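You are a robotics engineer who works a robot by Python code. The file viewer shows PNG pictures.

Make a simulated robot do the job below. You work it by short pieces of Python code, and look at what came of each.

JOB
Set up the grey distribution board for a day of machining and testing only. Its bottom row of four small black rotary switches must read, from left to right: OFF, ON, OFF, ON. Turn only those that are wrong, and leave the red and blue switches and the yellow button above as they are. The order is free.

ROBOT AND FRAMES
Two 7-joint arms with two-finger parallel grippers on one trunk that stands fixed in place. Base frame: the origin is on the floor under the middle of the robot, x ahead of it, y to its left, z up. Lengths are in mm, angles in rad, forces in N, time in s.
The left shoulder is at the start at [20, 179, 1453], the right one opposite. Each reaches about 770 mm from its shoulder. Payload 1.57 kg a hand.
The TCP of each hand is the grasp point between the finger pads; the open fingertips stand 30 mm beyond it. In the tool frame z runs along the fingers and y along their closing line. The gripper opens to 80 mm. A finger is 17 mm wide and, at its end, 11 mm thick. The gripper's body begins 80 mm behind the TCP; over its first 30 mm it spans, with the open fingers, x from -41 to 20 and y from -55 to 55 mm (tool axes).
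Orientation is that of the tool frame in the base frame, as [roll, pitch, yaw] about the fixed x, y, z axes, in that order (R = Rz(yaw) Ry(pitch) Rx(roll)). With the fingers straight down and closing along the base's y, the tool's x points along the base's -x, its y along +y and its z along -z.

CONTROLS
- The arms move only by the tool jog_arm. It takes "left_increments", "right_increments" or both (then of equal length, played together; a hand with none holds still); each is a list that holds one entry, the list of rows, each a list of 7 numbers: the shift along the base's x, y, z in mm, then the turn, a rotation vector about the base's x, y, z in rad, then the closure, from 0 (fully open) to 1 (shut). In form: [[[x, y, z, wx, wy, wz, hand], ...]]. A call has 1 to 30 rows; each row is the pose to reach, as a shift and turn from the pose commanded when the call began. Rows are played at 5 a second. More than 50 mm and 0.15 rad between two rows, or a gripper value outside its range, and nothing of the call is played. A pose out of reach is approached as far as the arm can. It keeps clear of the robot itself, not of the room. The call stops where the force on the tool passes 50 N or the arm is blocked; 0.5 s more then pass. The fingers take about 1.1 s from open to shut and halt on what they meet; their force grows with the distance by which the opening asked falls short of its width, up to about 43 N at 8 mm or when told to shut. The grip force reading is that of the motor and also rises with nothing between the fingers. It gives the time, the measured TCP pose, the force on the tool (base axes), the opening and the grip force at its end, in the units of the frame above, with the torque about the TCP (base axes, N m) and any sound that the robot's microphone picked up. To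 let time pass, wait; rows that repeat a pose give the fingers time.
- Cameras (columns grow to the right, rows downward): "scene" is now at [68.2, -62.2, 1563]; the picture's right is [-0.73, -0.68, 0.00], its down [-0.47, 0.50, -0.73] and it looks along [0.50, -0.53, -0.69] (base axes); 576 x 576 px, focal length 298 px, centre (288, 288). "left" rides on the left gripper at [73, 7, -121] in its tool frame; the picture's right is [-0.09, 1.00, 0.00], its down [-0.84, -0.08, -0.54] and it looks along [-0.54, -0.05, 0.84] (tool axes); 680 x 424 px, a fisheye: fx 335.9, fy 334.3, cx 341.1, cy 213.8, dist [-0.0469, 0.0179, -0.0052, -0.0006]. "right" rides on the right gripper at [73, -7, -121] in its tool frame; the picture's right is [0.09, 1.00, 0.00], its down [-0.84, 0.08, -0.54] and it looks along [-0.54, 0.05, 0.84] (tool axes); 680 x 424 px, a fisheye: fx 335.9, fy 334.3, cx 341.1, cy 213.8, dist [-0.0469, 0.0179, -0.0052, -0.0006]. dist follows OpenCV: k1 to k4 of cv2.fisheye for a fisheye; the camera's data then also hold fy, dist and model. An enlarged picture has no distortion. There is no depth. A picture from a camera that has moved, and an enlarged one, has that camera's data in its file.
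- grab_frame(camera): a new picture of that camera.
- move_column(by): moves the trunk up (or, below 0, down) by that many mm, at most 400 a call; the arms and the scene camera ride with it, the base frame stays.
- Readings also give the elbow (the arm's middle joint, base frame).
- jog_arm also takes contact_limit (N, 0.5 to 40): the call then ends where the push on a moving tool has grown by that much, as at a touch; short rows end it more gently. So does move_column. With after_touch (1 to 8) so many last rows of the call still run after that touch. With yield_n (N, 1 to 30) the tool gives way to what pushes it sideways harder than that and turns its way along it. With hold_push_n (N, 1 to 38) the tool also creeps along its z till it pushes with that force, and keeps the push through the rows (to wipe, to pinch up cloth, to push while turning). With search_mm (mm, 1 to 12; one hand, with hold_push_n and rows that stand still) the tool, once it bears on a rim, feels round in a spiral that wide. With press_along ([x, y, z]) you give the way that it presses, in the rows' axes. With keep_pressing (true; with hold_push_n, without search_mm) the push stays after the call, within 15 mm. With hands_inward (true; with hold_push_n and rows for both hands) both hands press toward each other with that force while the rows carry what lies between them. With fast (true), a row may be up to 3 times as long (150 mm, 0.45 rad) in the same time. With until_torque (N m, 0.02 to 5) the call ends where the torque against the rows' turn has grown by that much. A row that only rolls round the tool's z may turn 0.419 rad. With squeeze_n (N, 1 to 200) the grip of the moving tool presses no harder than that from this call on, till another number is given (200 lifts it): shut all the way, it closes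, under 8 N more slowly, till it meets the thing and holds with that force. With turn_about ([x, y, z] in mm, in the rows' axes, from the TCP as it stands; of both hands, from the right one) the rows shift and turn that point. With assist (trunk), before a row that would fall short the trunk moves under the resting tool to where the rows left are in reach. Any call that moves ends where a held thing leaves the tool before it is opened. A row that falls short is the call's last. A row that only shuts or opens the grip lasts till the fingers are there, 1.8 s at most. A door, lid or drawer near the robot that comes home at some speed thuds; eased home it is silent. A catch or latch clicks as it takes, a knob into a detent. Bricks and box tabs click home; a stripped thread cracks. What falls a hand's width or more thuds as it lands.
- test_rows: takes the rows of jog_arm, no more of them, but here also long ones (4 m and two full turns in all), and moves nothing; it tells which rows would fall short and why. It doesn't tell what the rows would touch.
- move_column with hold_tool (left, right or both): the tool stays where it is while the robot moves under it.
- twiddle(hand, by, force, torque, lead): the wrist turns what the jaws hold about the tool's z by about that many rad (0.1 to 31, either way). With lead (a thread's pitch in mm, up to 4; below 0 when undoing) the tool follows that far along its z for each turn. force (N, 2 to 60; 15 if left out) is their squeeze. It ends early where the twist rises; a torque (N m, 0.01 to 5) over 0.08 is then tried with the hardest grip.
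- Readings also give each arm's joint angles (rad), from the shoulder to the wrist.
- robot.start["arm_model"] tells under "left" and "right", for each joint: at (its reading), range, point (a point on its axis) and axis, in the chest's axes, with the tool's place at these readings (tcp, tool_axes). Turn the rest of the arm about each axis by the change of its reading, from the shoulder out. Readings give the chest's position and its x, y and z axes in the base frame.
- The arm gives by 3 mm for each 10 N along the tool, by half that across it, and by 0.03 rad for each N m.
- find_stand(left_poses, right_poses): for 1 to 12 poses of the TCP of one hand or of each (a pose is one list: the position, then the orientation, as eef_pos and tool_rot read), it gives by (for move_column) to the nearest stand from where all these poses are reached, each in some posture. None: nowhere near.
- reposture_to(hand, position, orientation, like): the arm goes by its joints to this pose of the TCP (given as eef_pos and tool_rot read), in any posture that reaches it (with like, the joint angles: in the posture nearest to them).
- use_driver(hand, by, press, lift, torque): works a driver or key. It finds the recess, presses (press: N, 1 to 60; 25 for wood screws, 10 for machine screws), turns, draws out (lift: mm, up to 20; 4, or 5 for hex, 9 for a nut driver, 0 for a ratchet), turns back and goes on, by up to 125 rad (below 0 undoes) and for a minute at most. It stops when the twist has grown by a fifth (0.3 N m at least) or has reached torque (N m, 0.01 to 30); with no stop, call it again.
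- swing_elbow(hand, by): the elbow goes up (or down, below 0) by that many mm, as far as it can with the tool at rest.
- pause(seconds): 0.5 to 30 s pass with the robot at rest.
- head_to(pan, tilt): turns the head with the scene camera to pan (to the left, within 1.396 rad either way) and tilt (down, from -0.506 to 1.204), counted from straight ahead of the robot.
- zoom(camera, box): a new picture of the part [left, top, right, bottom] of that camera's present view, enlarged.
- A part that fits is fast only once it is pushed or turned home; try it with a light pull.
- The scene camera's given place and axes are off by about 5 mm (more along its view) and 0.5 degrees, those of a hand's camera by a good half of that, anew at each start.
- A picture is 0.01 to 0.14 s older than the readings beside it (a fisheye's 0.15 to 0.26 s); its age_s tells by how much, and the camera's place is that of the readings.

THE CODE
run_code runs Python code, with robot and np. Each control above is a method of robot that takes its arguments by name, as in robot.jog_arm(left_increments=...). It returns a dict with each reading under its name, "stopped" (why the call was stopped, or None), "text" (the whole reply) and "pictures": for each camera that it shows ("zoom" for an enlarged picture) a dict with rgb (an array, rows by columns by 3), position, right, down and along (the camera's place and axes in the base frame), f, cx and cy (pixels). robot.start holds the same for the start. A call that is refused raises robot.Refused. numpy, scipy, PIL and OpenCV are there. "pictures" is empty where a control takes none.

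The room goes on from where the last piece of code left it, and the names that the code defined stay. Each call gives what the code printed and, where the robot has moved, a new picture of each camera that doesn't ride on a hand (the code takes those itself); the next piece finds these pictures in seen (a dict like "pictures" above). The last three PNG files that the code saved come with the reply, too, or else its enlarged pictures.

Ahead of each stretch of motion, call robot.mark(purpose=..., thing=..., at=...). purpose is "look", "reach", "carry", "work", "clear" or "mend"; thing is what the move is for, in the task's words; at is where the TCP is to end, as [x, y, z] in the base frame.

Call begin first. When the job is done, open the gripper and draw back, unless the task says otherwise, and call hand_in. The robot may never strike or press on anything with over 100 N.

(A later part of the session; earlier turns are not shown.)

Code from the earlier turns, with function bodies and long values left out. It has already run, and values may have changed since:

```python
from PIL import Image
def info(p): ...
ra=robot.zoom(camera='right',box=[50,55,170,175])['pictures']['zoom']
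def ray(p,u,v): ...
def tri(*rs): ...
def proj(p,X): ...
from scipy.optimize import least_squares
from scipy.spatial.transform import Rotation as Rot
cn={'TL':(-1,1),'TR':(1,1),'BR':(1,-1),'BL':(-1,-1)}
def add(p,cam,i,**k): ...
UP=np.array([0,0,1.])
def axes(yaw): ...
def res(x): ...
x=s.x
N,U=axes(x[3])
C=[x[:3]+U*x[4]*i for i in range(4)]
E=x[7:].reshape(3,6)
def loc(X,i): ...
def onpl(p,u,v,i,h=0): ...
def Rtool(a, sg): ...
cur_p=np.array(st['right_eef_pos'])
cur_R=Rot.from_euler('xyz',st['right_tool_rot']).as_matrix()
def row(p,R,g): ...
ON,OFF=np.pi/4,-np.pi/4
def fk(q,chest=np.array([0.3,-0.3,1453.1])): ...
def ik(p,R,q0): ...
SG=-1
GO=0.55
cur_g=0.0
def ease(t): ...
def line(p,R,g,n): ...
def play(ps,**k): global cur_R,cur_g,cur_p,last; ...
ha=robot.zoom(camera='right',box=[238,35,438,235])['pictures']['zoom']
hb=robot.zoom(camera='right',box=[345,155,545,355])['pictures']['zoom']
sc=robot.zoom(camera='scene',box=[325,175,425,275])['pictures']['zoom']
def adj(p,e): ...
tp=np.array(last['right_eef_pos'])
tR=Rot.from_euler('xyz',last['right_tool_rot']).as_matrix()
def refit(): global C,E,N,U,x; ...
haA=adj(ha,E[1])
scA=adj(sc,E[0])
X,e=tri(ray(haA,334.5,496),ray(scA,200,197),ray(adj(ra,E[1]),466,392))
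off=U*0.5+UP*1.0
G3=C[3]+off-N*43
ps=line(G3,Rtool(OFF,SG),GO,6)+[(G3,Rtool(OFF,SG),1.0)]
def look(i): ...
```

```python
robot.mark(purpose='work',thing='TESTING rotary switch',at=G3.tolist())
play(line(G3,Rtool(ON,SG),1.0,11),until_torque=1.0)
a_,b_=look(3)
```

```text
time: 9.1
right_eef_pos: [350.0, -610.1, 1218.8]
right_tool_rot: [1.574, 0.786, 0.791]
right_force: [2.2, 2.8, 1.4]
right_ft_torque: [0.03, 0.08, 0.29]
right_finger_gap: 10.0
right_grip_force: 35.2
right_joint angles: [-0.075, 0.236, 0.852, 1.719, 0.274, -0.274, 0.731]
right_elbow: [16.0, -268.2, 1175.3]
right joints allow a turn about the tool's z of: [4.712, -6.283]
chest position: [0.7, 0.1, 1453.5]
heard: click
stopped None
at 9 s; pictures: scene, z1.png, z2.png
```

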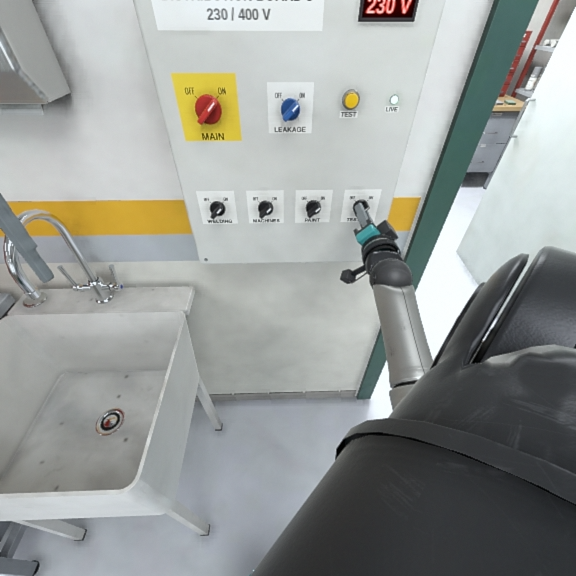

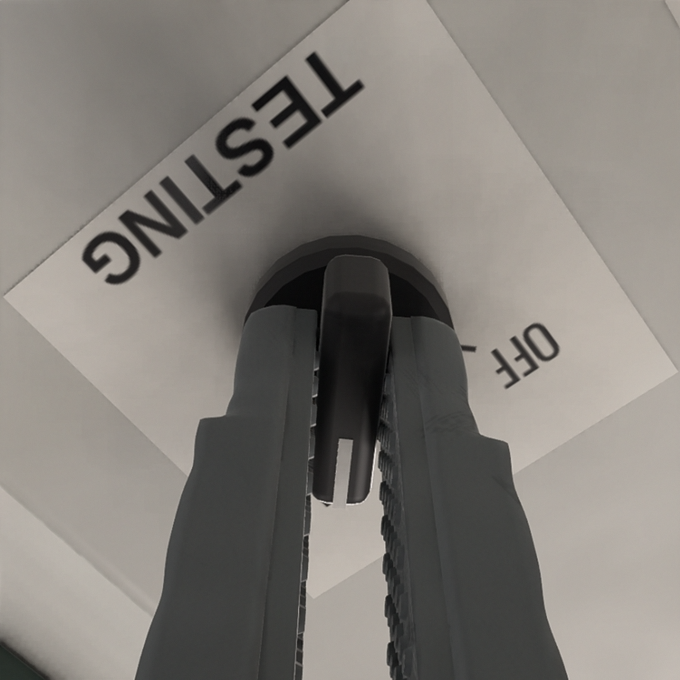

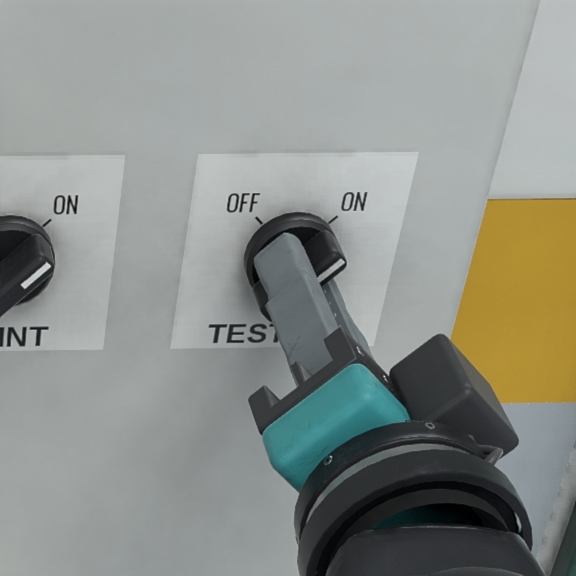

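```python
off=U*0.2+UP*0.7
def hop(p1,R1,n,depth=62):
    # cubic arc: out along the normal, across, in along the normal
    p0=cur_p.copy();rv=Rot.from_matrix(R1@cur_R.T).as_rotvec()
    t=np.linspace(0,1,400);a=p0-N*22;b=p1-N*22;k=depth-22
    mid=((1-t)**3)[:,None]*a+(3*t*(1-t)**2)[:,None]*(a-N*k)+(3*t*t*(1-t))[:,None]*(b-N*k)+(t**3)[:,None]*b
    pts=np.vstack([p0,mid,p1]);L=np.r_[0,np.cumsum(np.linalg.norm(np.diff(pts,axis=0),axis=1))]
    out=[]
    for s in ease(np.arange(1,n+1)/n)*L[-1]:
        p=np.array([np.interp(s,L,pts[:,j]) for j in range(3)]);f=np.clip(((p-p0)@U)/((p1-p0)@U),0,1)
        out.append((p,Rot.from_rotvec(rv*f).as_matrix()@cur_R,GO))
    return out
G2=C[2]+off-N*43;G0=C[0]+off-N*43
allp=[(G3-N*45,ON),(G2-N*45,ON),(G2,ON),(G2,0),(G2,OFF),(G2-N*45,OFF),((G2+G0)/2-N*55,0),(G0-N*45,ON),(G0,ON),(G0,0),(G0,OFF),(G0-N*100,OFF)]
t=robot.test_rows(right_increments=[[row(p,Rtool(a,SG),GO) for p,a in allp]])['text'];print(t)
ps=hop(G2,Rtool(ON,SG),14)
for p,_,_ in ps: print(loc(p,2))
t2=robot.test_rows(right_increments=[[row(*a) for a in ps]])['text'];print(t2)
if 'every row' in t and 'every row' in t2:
    robot.mark(purpose='clear',thing='TESTING rotary switch',at=G3.tolist())
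    play([(cur_p,cur_R,GO)])
    if last['right_finger_gap']>25:
        robot.mark(purpose='reach',thing='PAINT rotary switch',at=G2.tolist())
        play(ps);print(G2)
        a_,b_=look(2)
```

```text
every row is in reach
[110.81    1.     45.655]
[110.81   1.    53.09]
[110.81    1.     64.508]
[106.137   0.987  78.024]
[92.54   0.95  87.963]
[74.79   0.902 93.316]
[55.505  0.85  95.   ]
[36.22   0.798 93.316]
[18.469  0.75  87.963]
[ 4.873  0.713 78.024]
[ 0.2    0.7   64.508]
[ 0.2   0.7  53.09]
[ 0.2    0.7   45.655]
[ 0.2  0.7 43. ]
every row is in reach
time: 10.1
right_eef_pos: [348.1, -611.5, 1218.4]
right_tool_rot: [1.574, 0.783, 0.782]
right_force: [0.6, -0.1, 0.1]
right_mean force: [1.5, 0.91, -0.16]
right_ft_torque: [0.01, 0.0, 0.02]
right_finger_gap: 35.8
right_grip_force: 0.0
right_joint angles: [-0.066, 0.229, 0.859, 1.721, 0.265, -0.278, 0.73]
right_elbow: [21.5, -265.5, 1168.9]
right joints allow a turn about the tool's z of: [4.712, -6.283]
chest position: [0.5, -0.2, 1453.4]
stopped None
time: 13.3
right_eef_pos: [425.5, -533.3, 1220.0]
right_tool_rot: [1.572, 0.785, 0.783]
right_force: [0.5, 0.3, -0.5]
right_ft_torque: [0.0, 0.04, -0.02]
right_finger_gap: 35.8
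right_grip_force: 0.0
right_joint angles: [0.185, -0.019, 0.78, 1.751, -0.07, -0.298, 0.71]
right_elbow: [95.1, -193.2, 1167.9]
right joints allow a turn about the tool's z of: [4.712, -5.934]
chest position: [0.4, -0.4, 1452.6]
stopped None
[ 426.359 -533.019 1219.377]
at 13 s; pictures: scene, z1.png, z2.png
```

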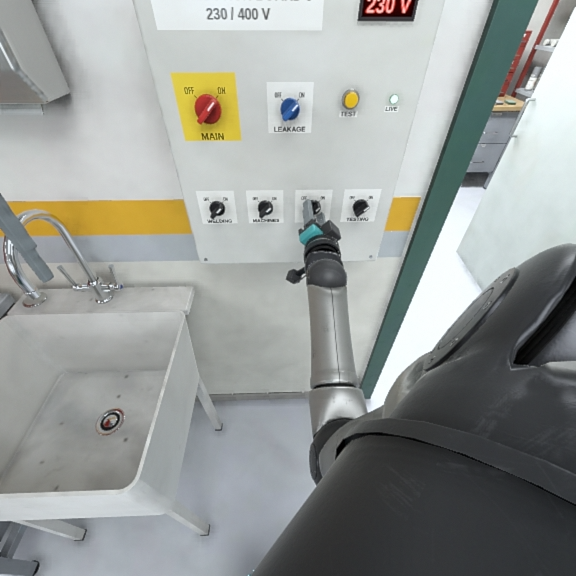

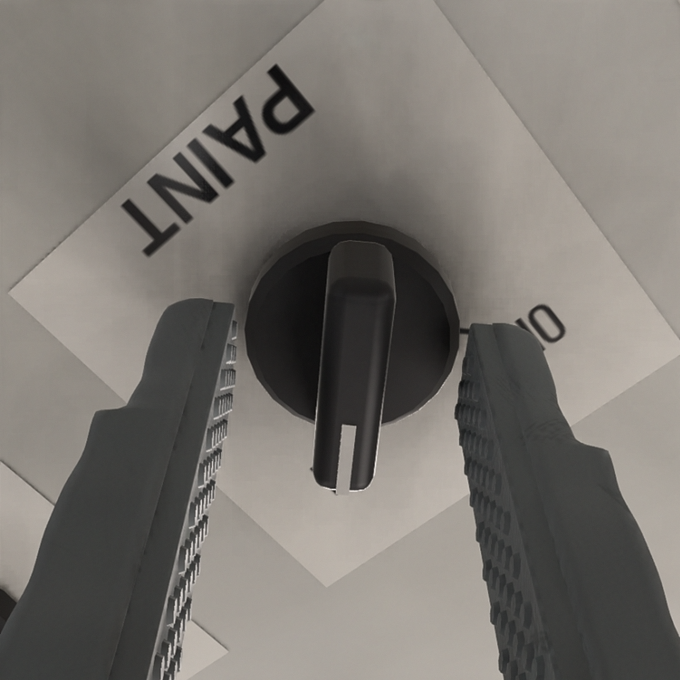

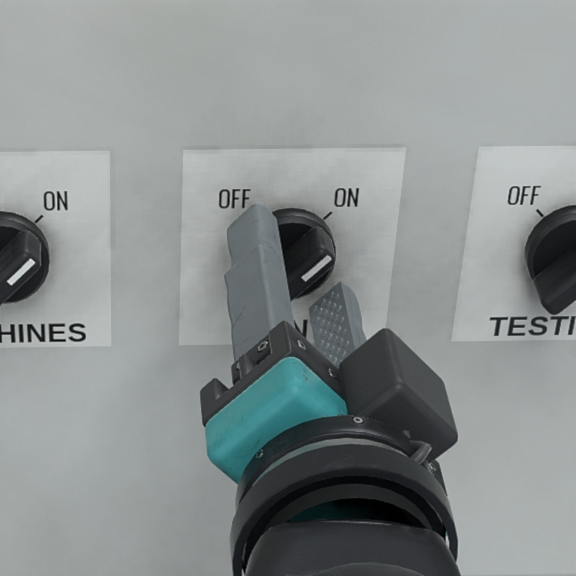

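```python
tp=np.array(last['right_eef_pos'])
c1=onpl(a_,8,292,2)-[x[5],-x[6],0];c2=onpl(a_,327,587,2)-[x[5],x[6],0]
d=(c1+c2)/2-loc(tp,2);print(c1,c2,loc(tp,2),d)
G2=G2+U*np.clip(d[0],-1.5,1.5)*.8+UP*np.clip(d[1],-1.5,1.5)*.8
robot.mark(purpose='reach',thing='PAINT rotary switch',at=G2.tolist())
play([(G2,Rtool(ON,SG),0.65),(G2,Rtool(ON,SG),1.0)],squeeze_n=35)
if 8<last['right_finger_gap']<12 and np.linalg.norm(last['right_force'])<12:
    robot.mark(purpose='work',thing='PAINT rotary switch',at=G2.tolist())
    play(line(G2,Rtool(OFF,SG),1.0,11),until_torque=1.0)
a_,b_=look(2)
```

```text
[1.285 1.159 0.   ] [ 1.212  1.474 -0.   ] [ 1.007  1.323 43.408] [  0.242  -0.006 -43.408]
time: 14.8
right_eef_pos: [425.7, -531.4, 1220.8]
right_tool_rot: [1.57, 0.785, 0.783]
right_force: [2.4, 1.3, -0.2]
right_ft_torque: [0.04, 0.02, 0.01]
right_finger_gap: 9.9
right_grip_force: 35.0
right_joint angles: [0.182, -0.019, 0.78, 1.751, -0.068, -0.293, 0.71]
right_elbow: [91.8, -192.5, 1168.6]
right joints allow a turn about the tool's z of: [4.712, -5.934]
chest position: [0.5, -0.1, 1452.6]
stopped None
time: 17.3
right_eef_pos: [425.6, -531.5, 1220.8]
right_tool_rot: [-1.568, 0.786, -2.354]
right_force: [-1.1, 2.9, -0.4]
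right_ft_torque: [-0.03, -0.05, 0.05]
right_finger_gap: 9.9
right_grip_force: 34.8
right_joint angles: [-0.009, 0.232, 0.511, 1.747, -0.675, -0.422, 0.058]
right_elbow: [39.3, -261.4, 1171.3]
right joints allow a turn about the tool's z of: [6.283, -4.363]
chest position: [0.0, -0.1, 1452.6]
heard: click
stopped None
at 17 s; pictures: scene, z1.png, z2.png
```

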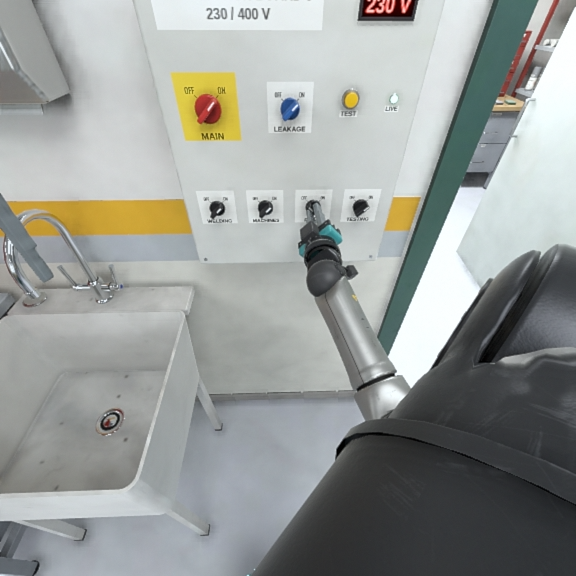

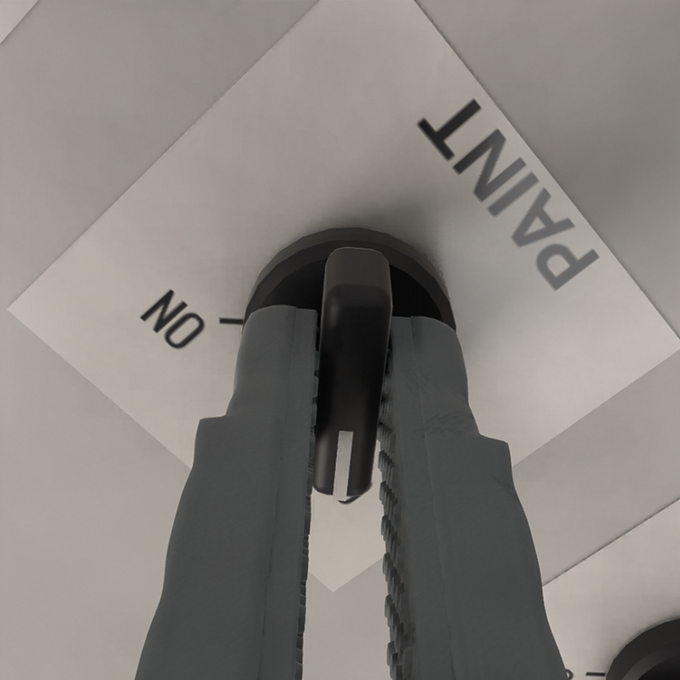

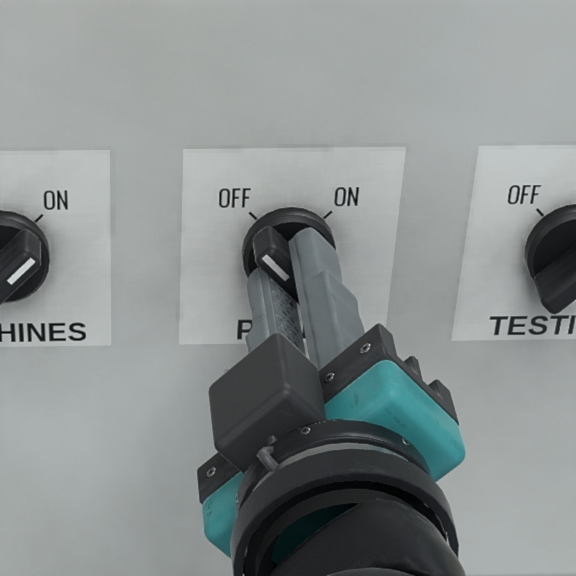

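```python
G0=C[0]+U*0.3+UP*1.2-N*43
ps=hop(G0,Rtool(ON,SG),19,depth=70)
for (p,R,_),(p2,R2,_) in zip(ps,ps[1:]): print(loc(p2,1),round(Rot.from_matrix(R2@R.T).magnitude(),3))
t2=robot.test_rows(right_increments=[[row(*a) for a in ps+[(G0,Rtool(0,SG),GO),(G0,Rtool(OFF,SG),GO),(G0-N*100,Rtool(OFF,SG),GO)]]])['text'];print(t2)
mx=max(Rot.from_matrix(b[1]@a[1].T).magnitude() for a,b in zip(ps,ps[1:]))
if mx>0.149:
    ps=hop(G0,Rtool(ON,SG),22,depth=70);print(max(Rot.from_matrix(b[1]@a[1].T).magnitude() for a,b in zip(ps,ps[1:])))
if 'every row' in t2:
    robot.mark(purpose='clear',thing='PAINT rotary switch',at=G2.tolist())
    play([(cur_p,cur_R,GO)])
    if last['right_finger_gap']>25:
        robot.mark(purpose='reach',thing='WELDING rotary switch',at=G0.tolist())
        play(ps);print(G0)
        a_,b_=look(0)
```

```text
[110.703   0.695  51.981] 0.0
[110.703   0.695  62.445] 0.0
[106.908   0.704  75.326] 0.027
[93.822  0.734 85.274] 0.093
[76.238  0.774 91.993] 0.125
[56.128  0.82  96.553] 0.143
[34.422  0.87  99.429] 0.154
[ 11.804   0.921 100.827] 0.161
[-11.111   0.974 100.827] 0.163
[-33.728   1.026  99.429] 0.161
[-55.435   1.075  96.553] 0.154
[-75.545   1.121  91.993] 0.143
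[-93.129   1.161  85.274] 0.125
[-106.214    1.191   75.326] 0.093
[-110.01     1.2     62.445] 0.027
[-110.01     1.2     51.981] 0.0
[-110.01    1.2    45.33] 0.0
[-110.01    1.2    43.  ] 0.0
every row is in reach
0.14054459839990277
time: 18.1
right_eef_pos: [426.9, -533.2, 1218.9]
right_tool_rot: [-1.567, 0.782, -2.356]
right_force: [0.7, -0.1, -0.5]
right_mean force: [-0.16, 0.66, -0.02]
right_ft_torque: [0.01, -0.01, -0.01]
right_finger_gap: 36.0
right_grip_force: 0.0
right_joint angles: [-0.007, 0.234, 0.511, 1.744, -0.674, -0.421, 0.058]
right_elbow: [43.1, -258.2, 1171.6]
right joints allow a turn about the tool's z of: [6.283, -4.363]
chest position: [0.3, -0.3, 1452.6]
stopped None
time: 23.5
right_eef_pos: [582.6, -378.3, 1220.0]
right_tool_rot: [1.571, 0.787, 0.782]
right_force: [0.6, 0.4, 0.3]
right_ft_torque: [0.02, -0.01, -0.01]
right_finger_gap: 36.0
right_grip_force: 0.1
right_joint angles: [0.456, -0.075, 0.286, 1.312, -1.496, -0.553, 2.042]
right_elbow: [169.4, -165.7, 1204.7]
right joints allow a turn about the tool's z of: [0.873, -5.236]
chest position: [0.4, -0.3, 1453.6]
stopped None
[ 582.506 -377.305 1219.877]
at 23 s; pictures: scene, z1.png, z2.png
```

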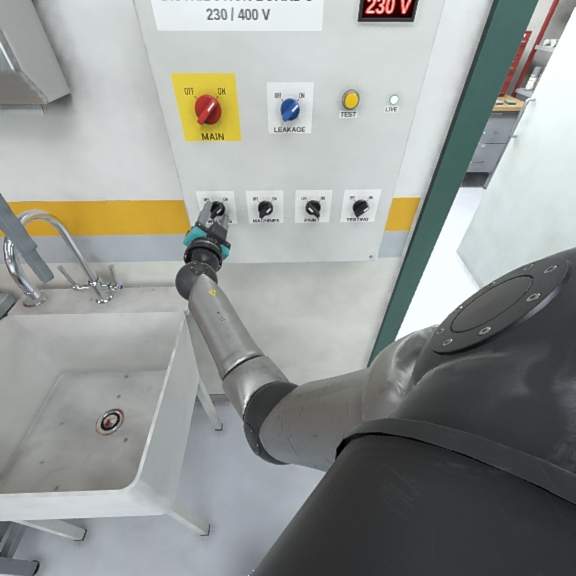

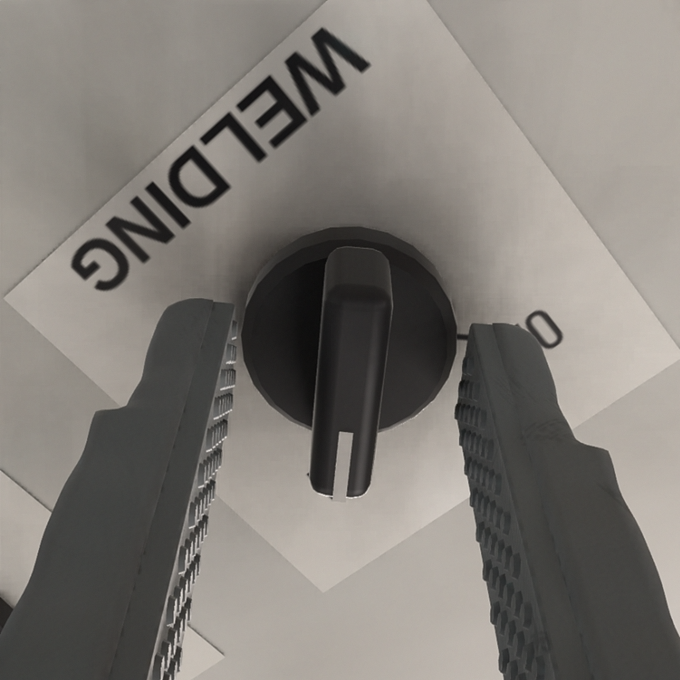

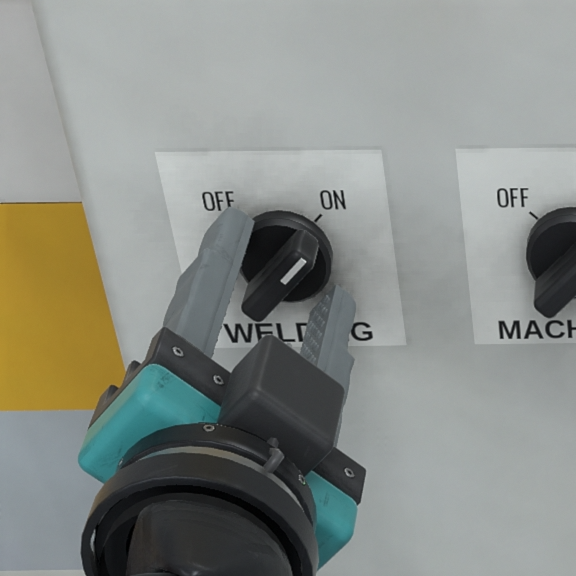

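```python
t2=robot.test_rows(right_increments=[[row(*a) for a in line(G0,Rtool(OFF,SG),GO,11)]])['text'];print(t2)
if 'every row' in t2:
    robot.mark(purpose='reach',thing='WELDING rotary switch',at=G0.tolist())
    play([(G0,Rtool(ON,SG),1.0)],squeeze_n=35)
    if 8<last['right_finger_gap']<12 and np.linalg.norm(last['right_force'])<12:
        robot.mark(purpose='work',thing='WELDING rotary switch',at=G0.tolist())
        play(line(G0,Rtool(OFF,SG),1.0,11),until_torque=1.0)
    a_,b_=look(0)
```

```text
every row is in reach
time: 24.8
right_eef_pos: [582.8, -378.3, 1220.3]
right_tool_rot: [1.569, 0.787, 0.782]
right_force: [1.1, -0.2, 0.2]
right_mean force: [0.15, 0.26, 0.09]
right_ft_torque: [-0.04, -0.12, 0.01]
right_finger_gap: 10.0
right_grip_force: 35.6
right_joint angles: [0.456, -0.075, 0.284, 1.312, -1.496, -0.552, 2.044]
right_elbow: [174.1, -164.2, 1202.6]
right joints allow a turn about the tool's z of: [0.873, -5.236]
chest position: [0.3, -0.3, 1453.6]
stopped None
time: 27.3
right_eef_pos: [583.0, -378.0, 1220.3]
right_tool_rot: [-1.57, 0.787, -2.354]
right_force: [0.6, -0.5, -0.5]
right_ft_torque: [0.06, 0.12, 0.15]
right_finger_gap: 10.0
right_grip_force: 34.9
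right_joint angles: [0.438, -0.007, 0.188, 1.314, -1.412, -0.621, 0.485]
right_elbow: [169.4, -181.3, 1203.7]
right joints allow a turn about the tool's z of: [2.443, -3.665]
chest position: [0.4, -0.3, 1453.6]
heard: click
stopped None
at 27 s; pictures: scene, z1.png, z2.png
```

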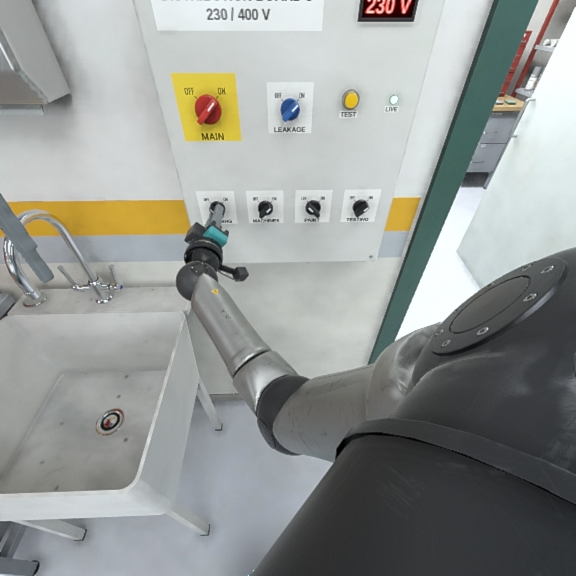

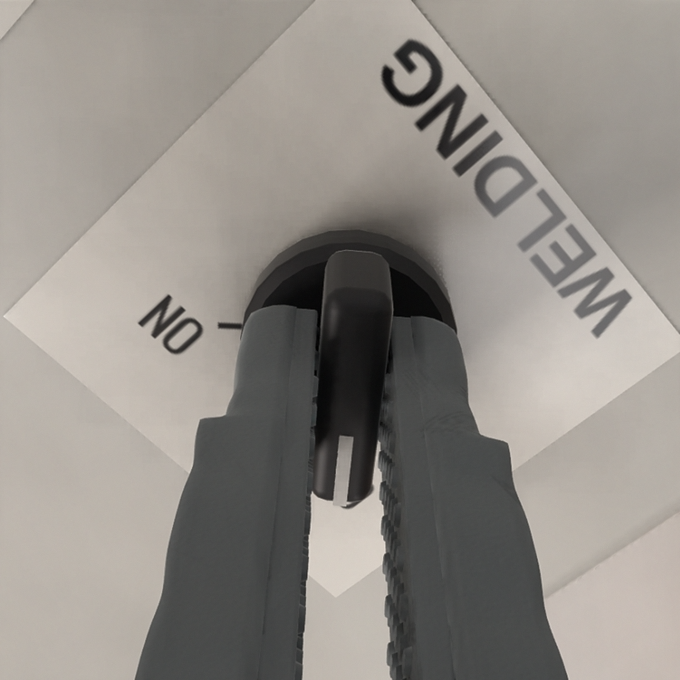

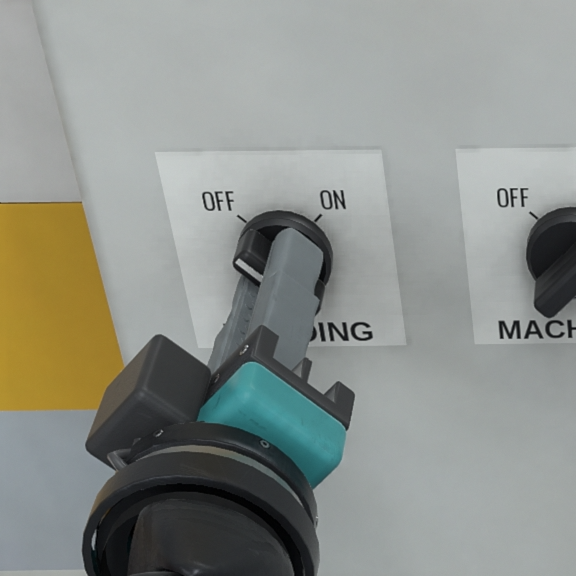

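```python
B=G0-N*120
cg=cur_g;cur_g=GO;ps=[(cur_p,cur_R,GO)]+line(B,cur_R,0.0,8);cur_g=cg
t2=robot.test_rows(right_increments=[[row(*a) for a in ps]])['text'];print(t2)
if 'every row' in t2:
    robot.mark(purpose='clear',thing='WELDING rotary switch',at=B.tolist())
    play(ps)
    for nm,bx in(('z1',[190,160,290,260]),('z2',[288,160,388,260]),('z3',[160,20,420,280])):
        Image.fromarray(robot.zoom(camera='scene',box=bx)['pictures']['zoom']['rgb']).save(nm+'.png')
```

```text
every row is in reach
time: 29.9
right_eef_pos: [498.9, -293.5, 1221.9]
right_tool_rot: [-1.571, 0.783, -2.356]
right_force: [-0.9, -0.6, 0.5]
right_ft_torque: [-0.02, 0.02, 0.0]
right_finger_gap: 78.2
right_grip_force: 0.0
right_joint angles: [0.126, -0.141, 0.016, 1.742, -1.415, -0.791, 0.365]
right_elbow: [83.2, -137.6, 1170.8]
right joints allow a turn about the tool's z of: [0.0, -4.712]
chest position: [0.1, -0.3, 1453.0]
stopped None
at 30 s; pictures: scene, z1.png, z2.png, z3.png
```

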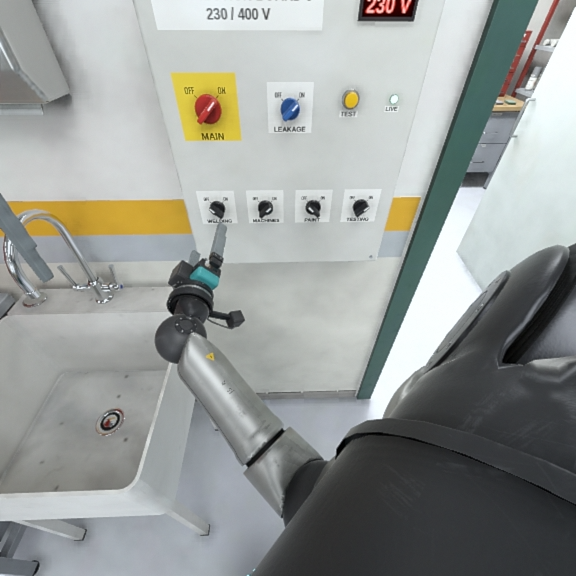

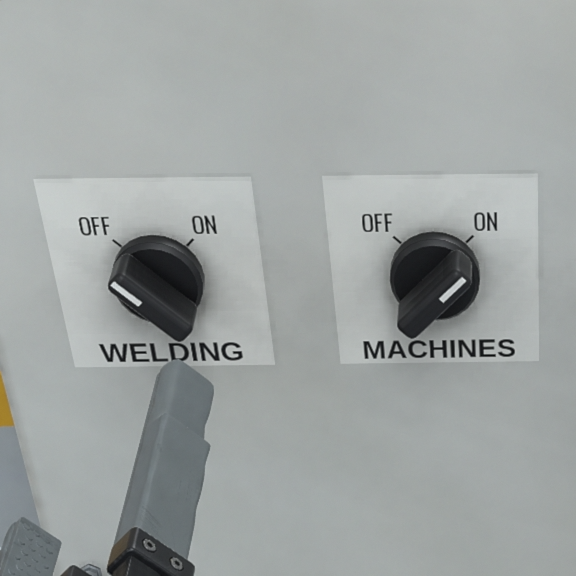

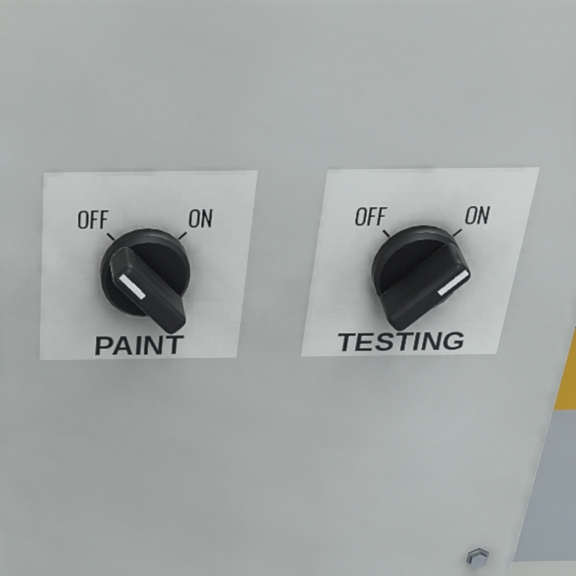

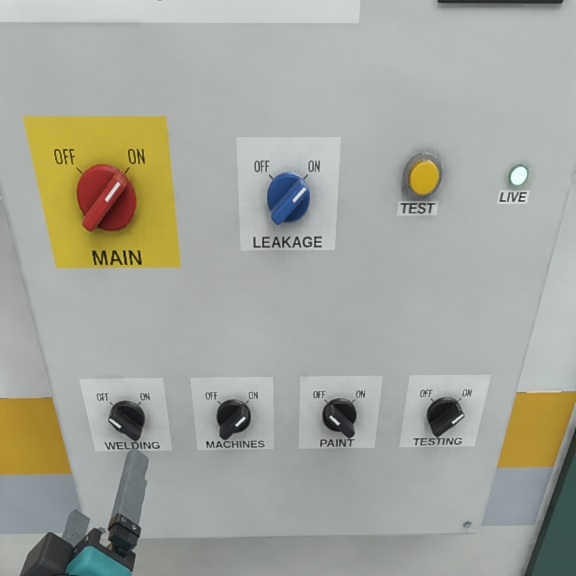

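Request:
hand_in()

```text
Handed in.
```

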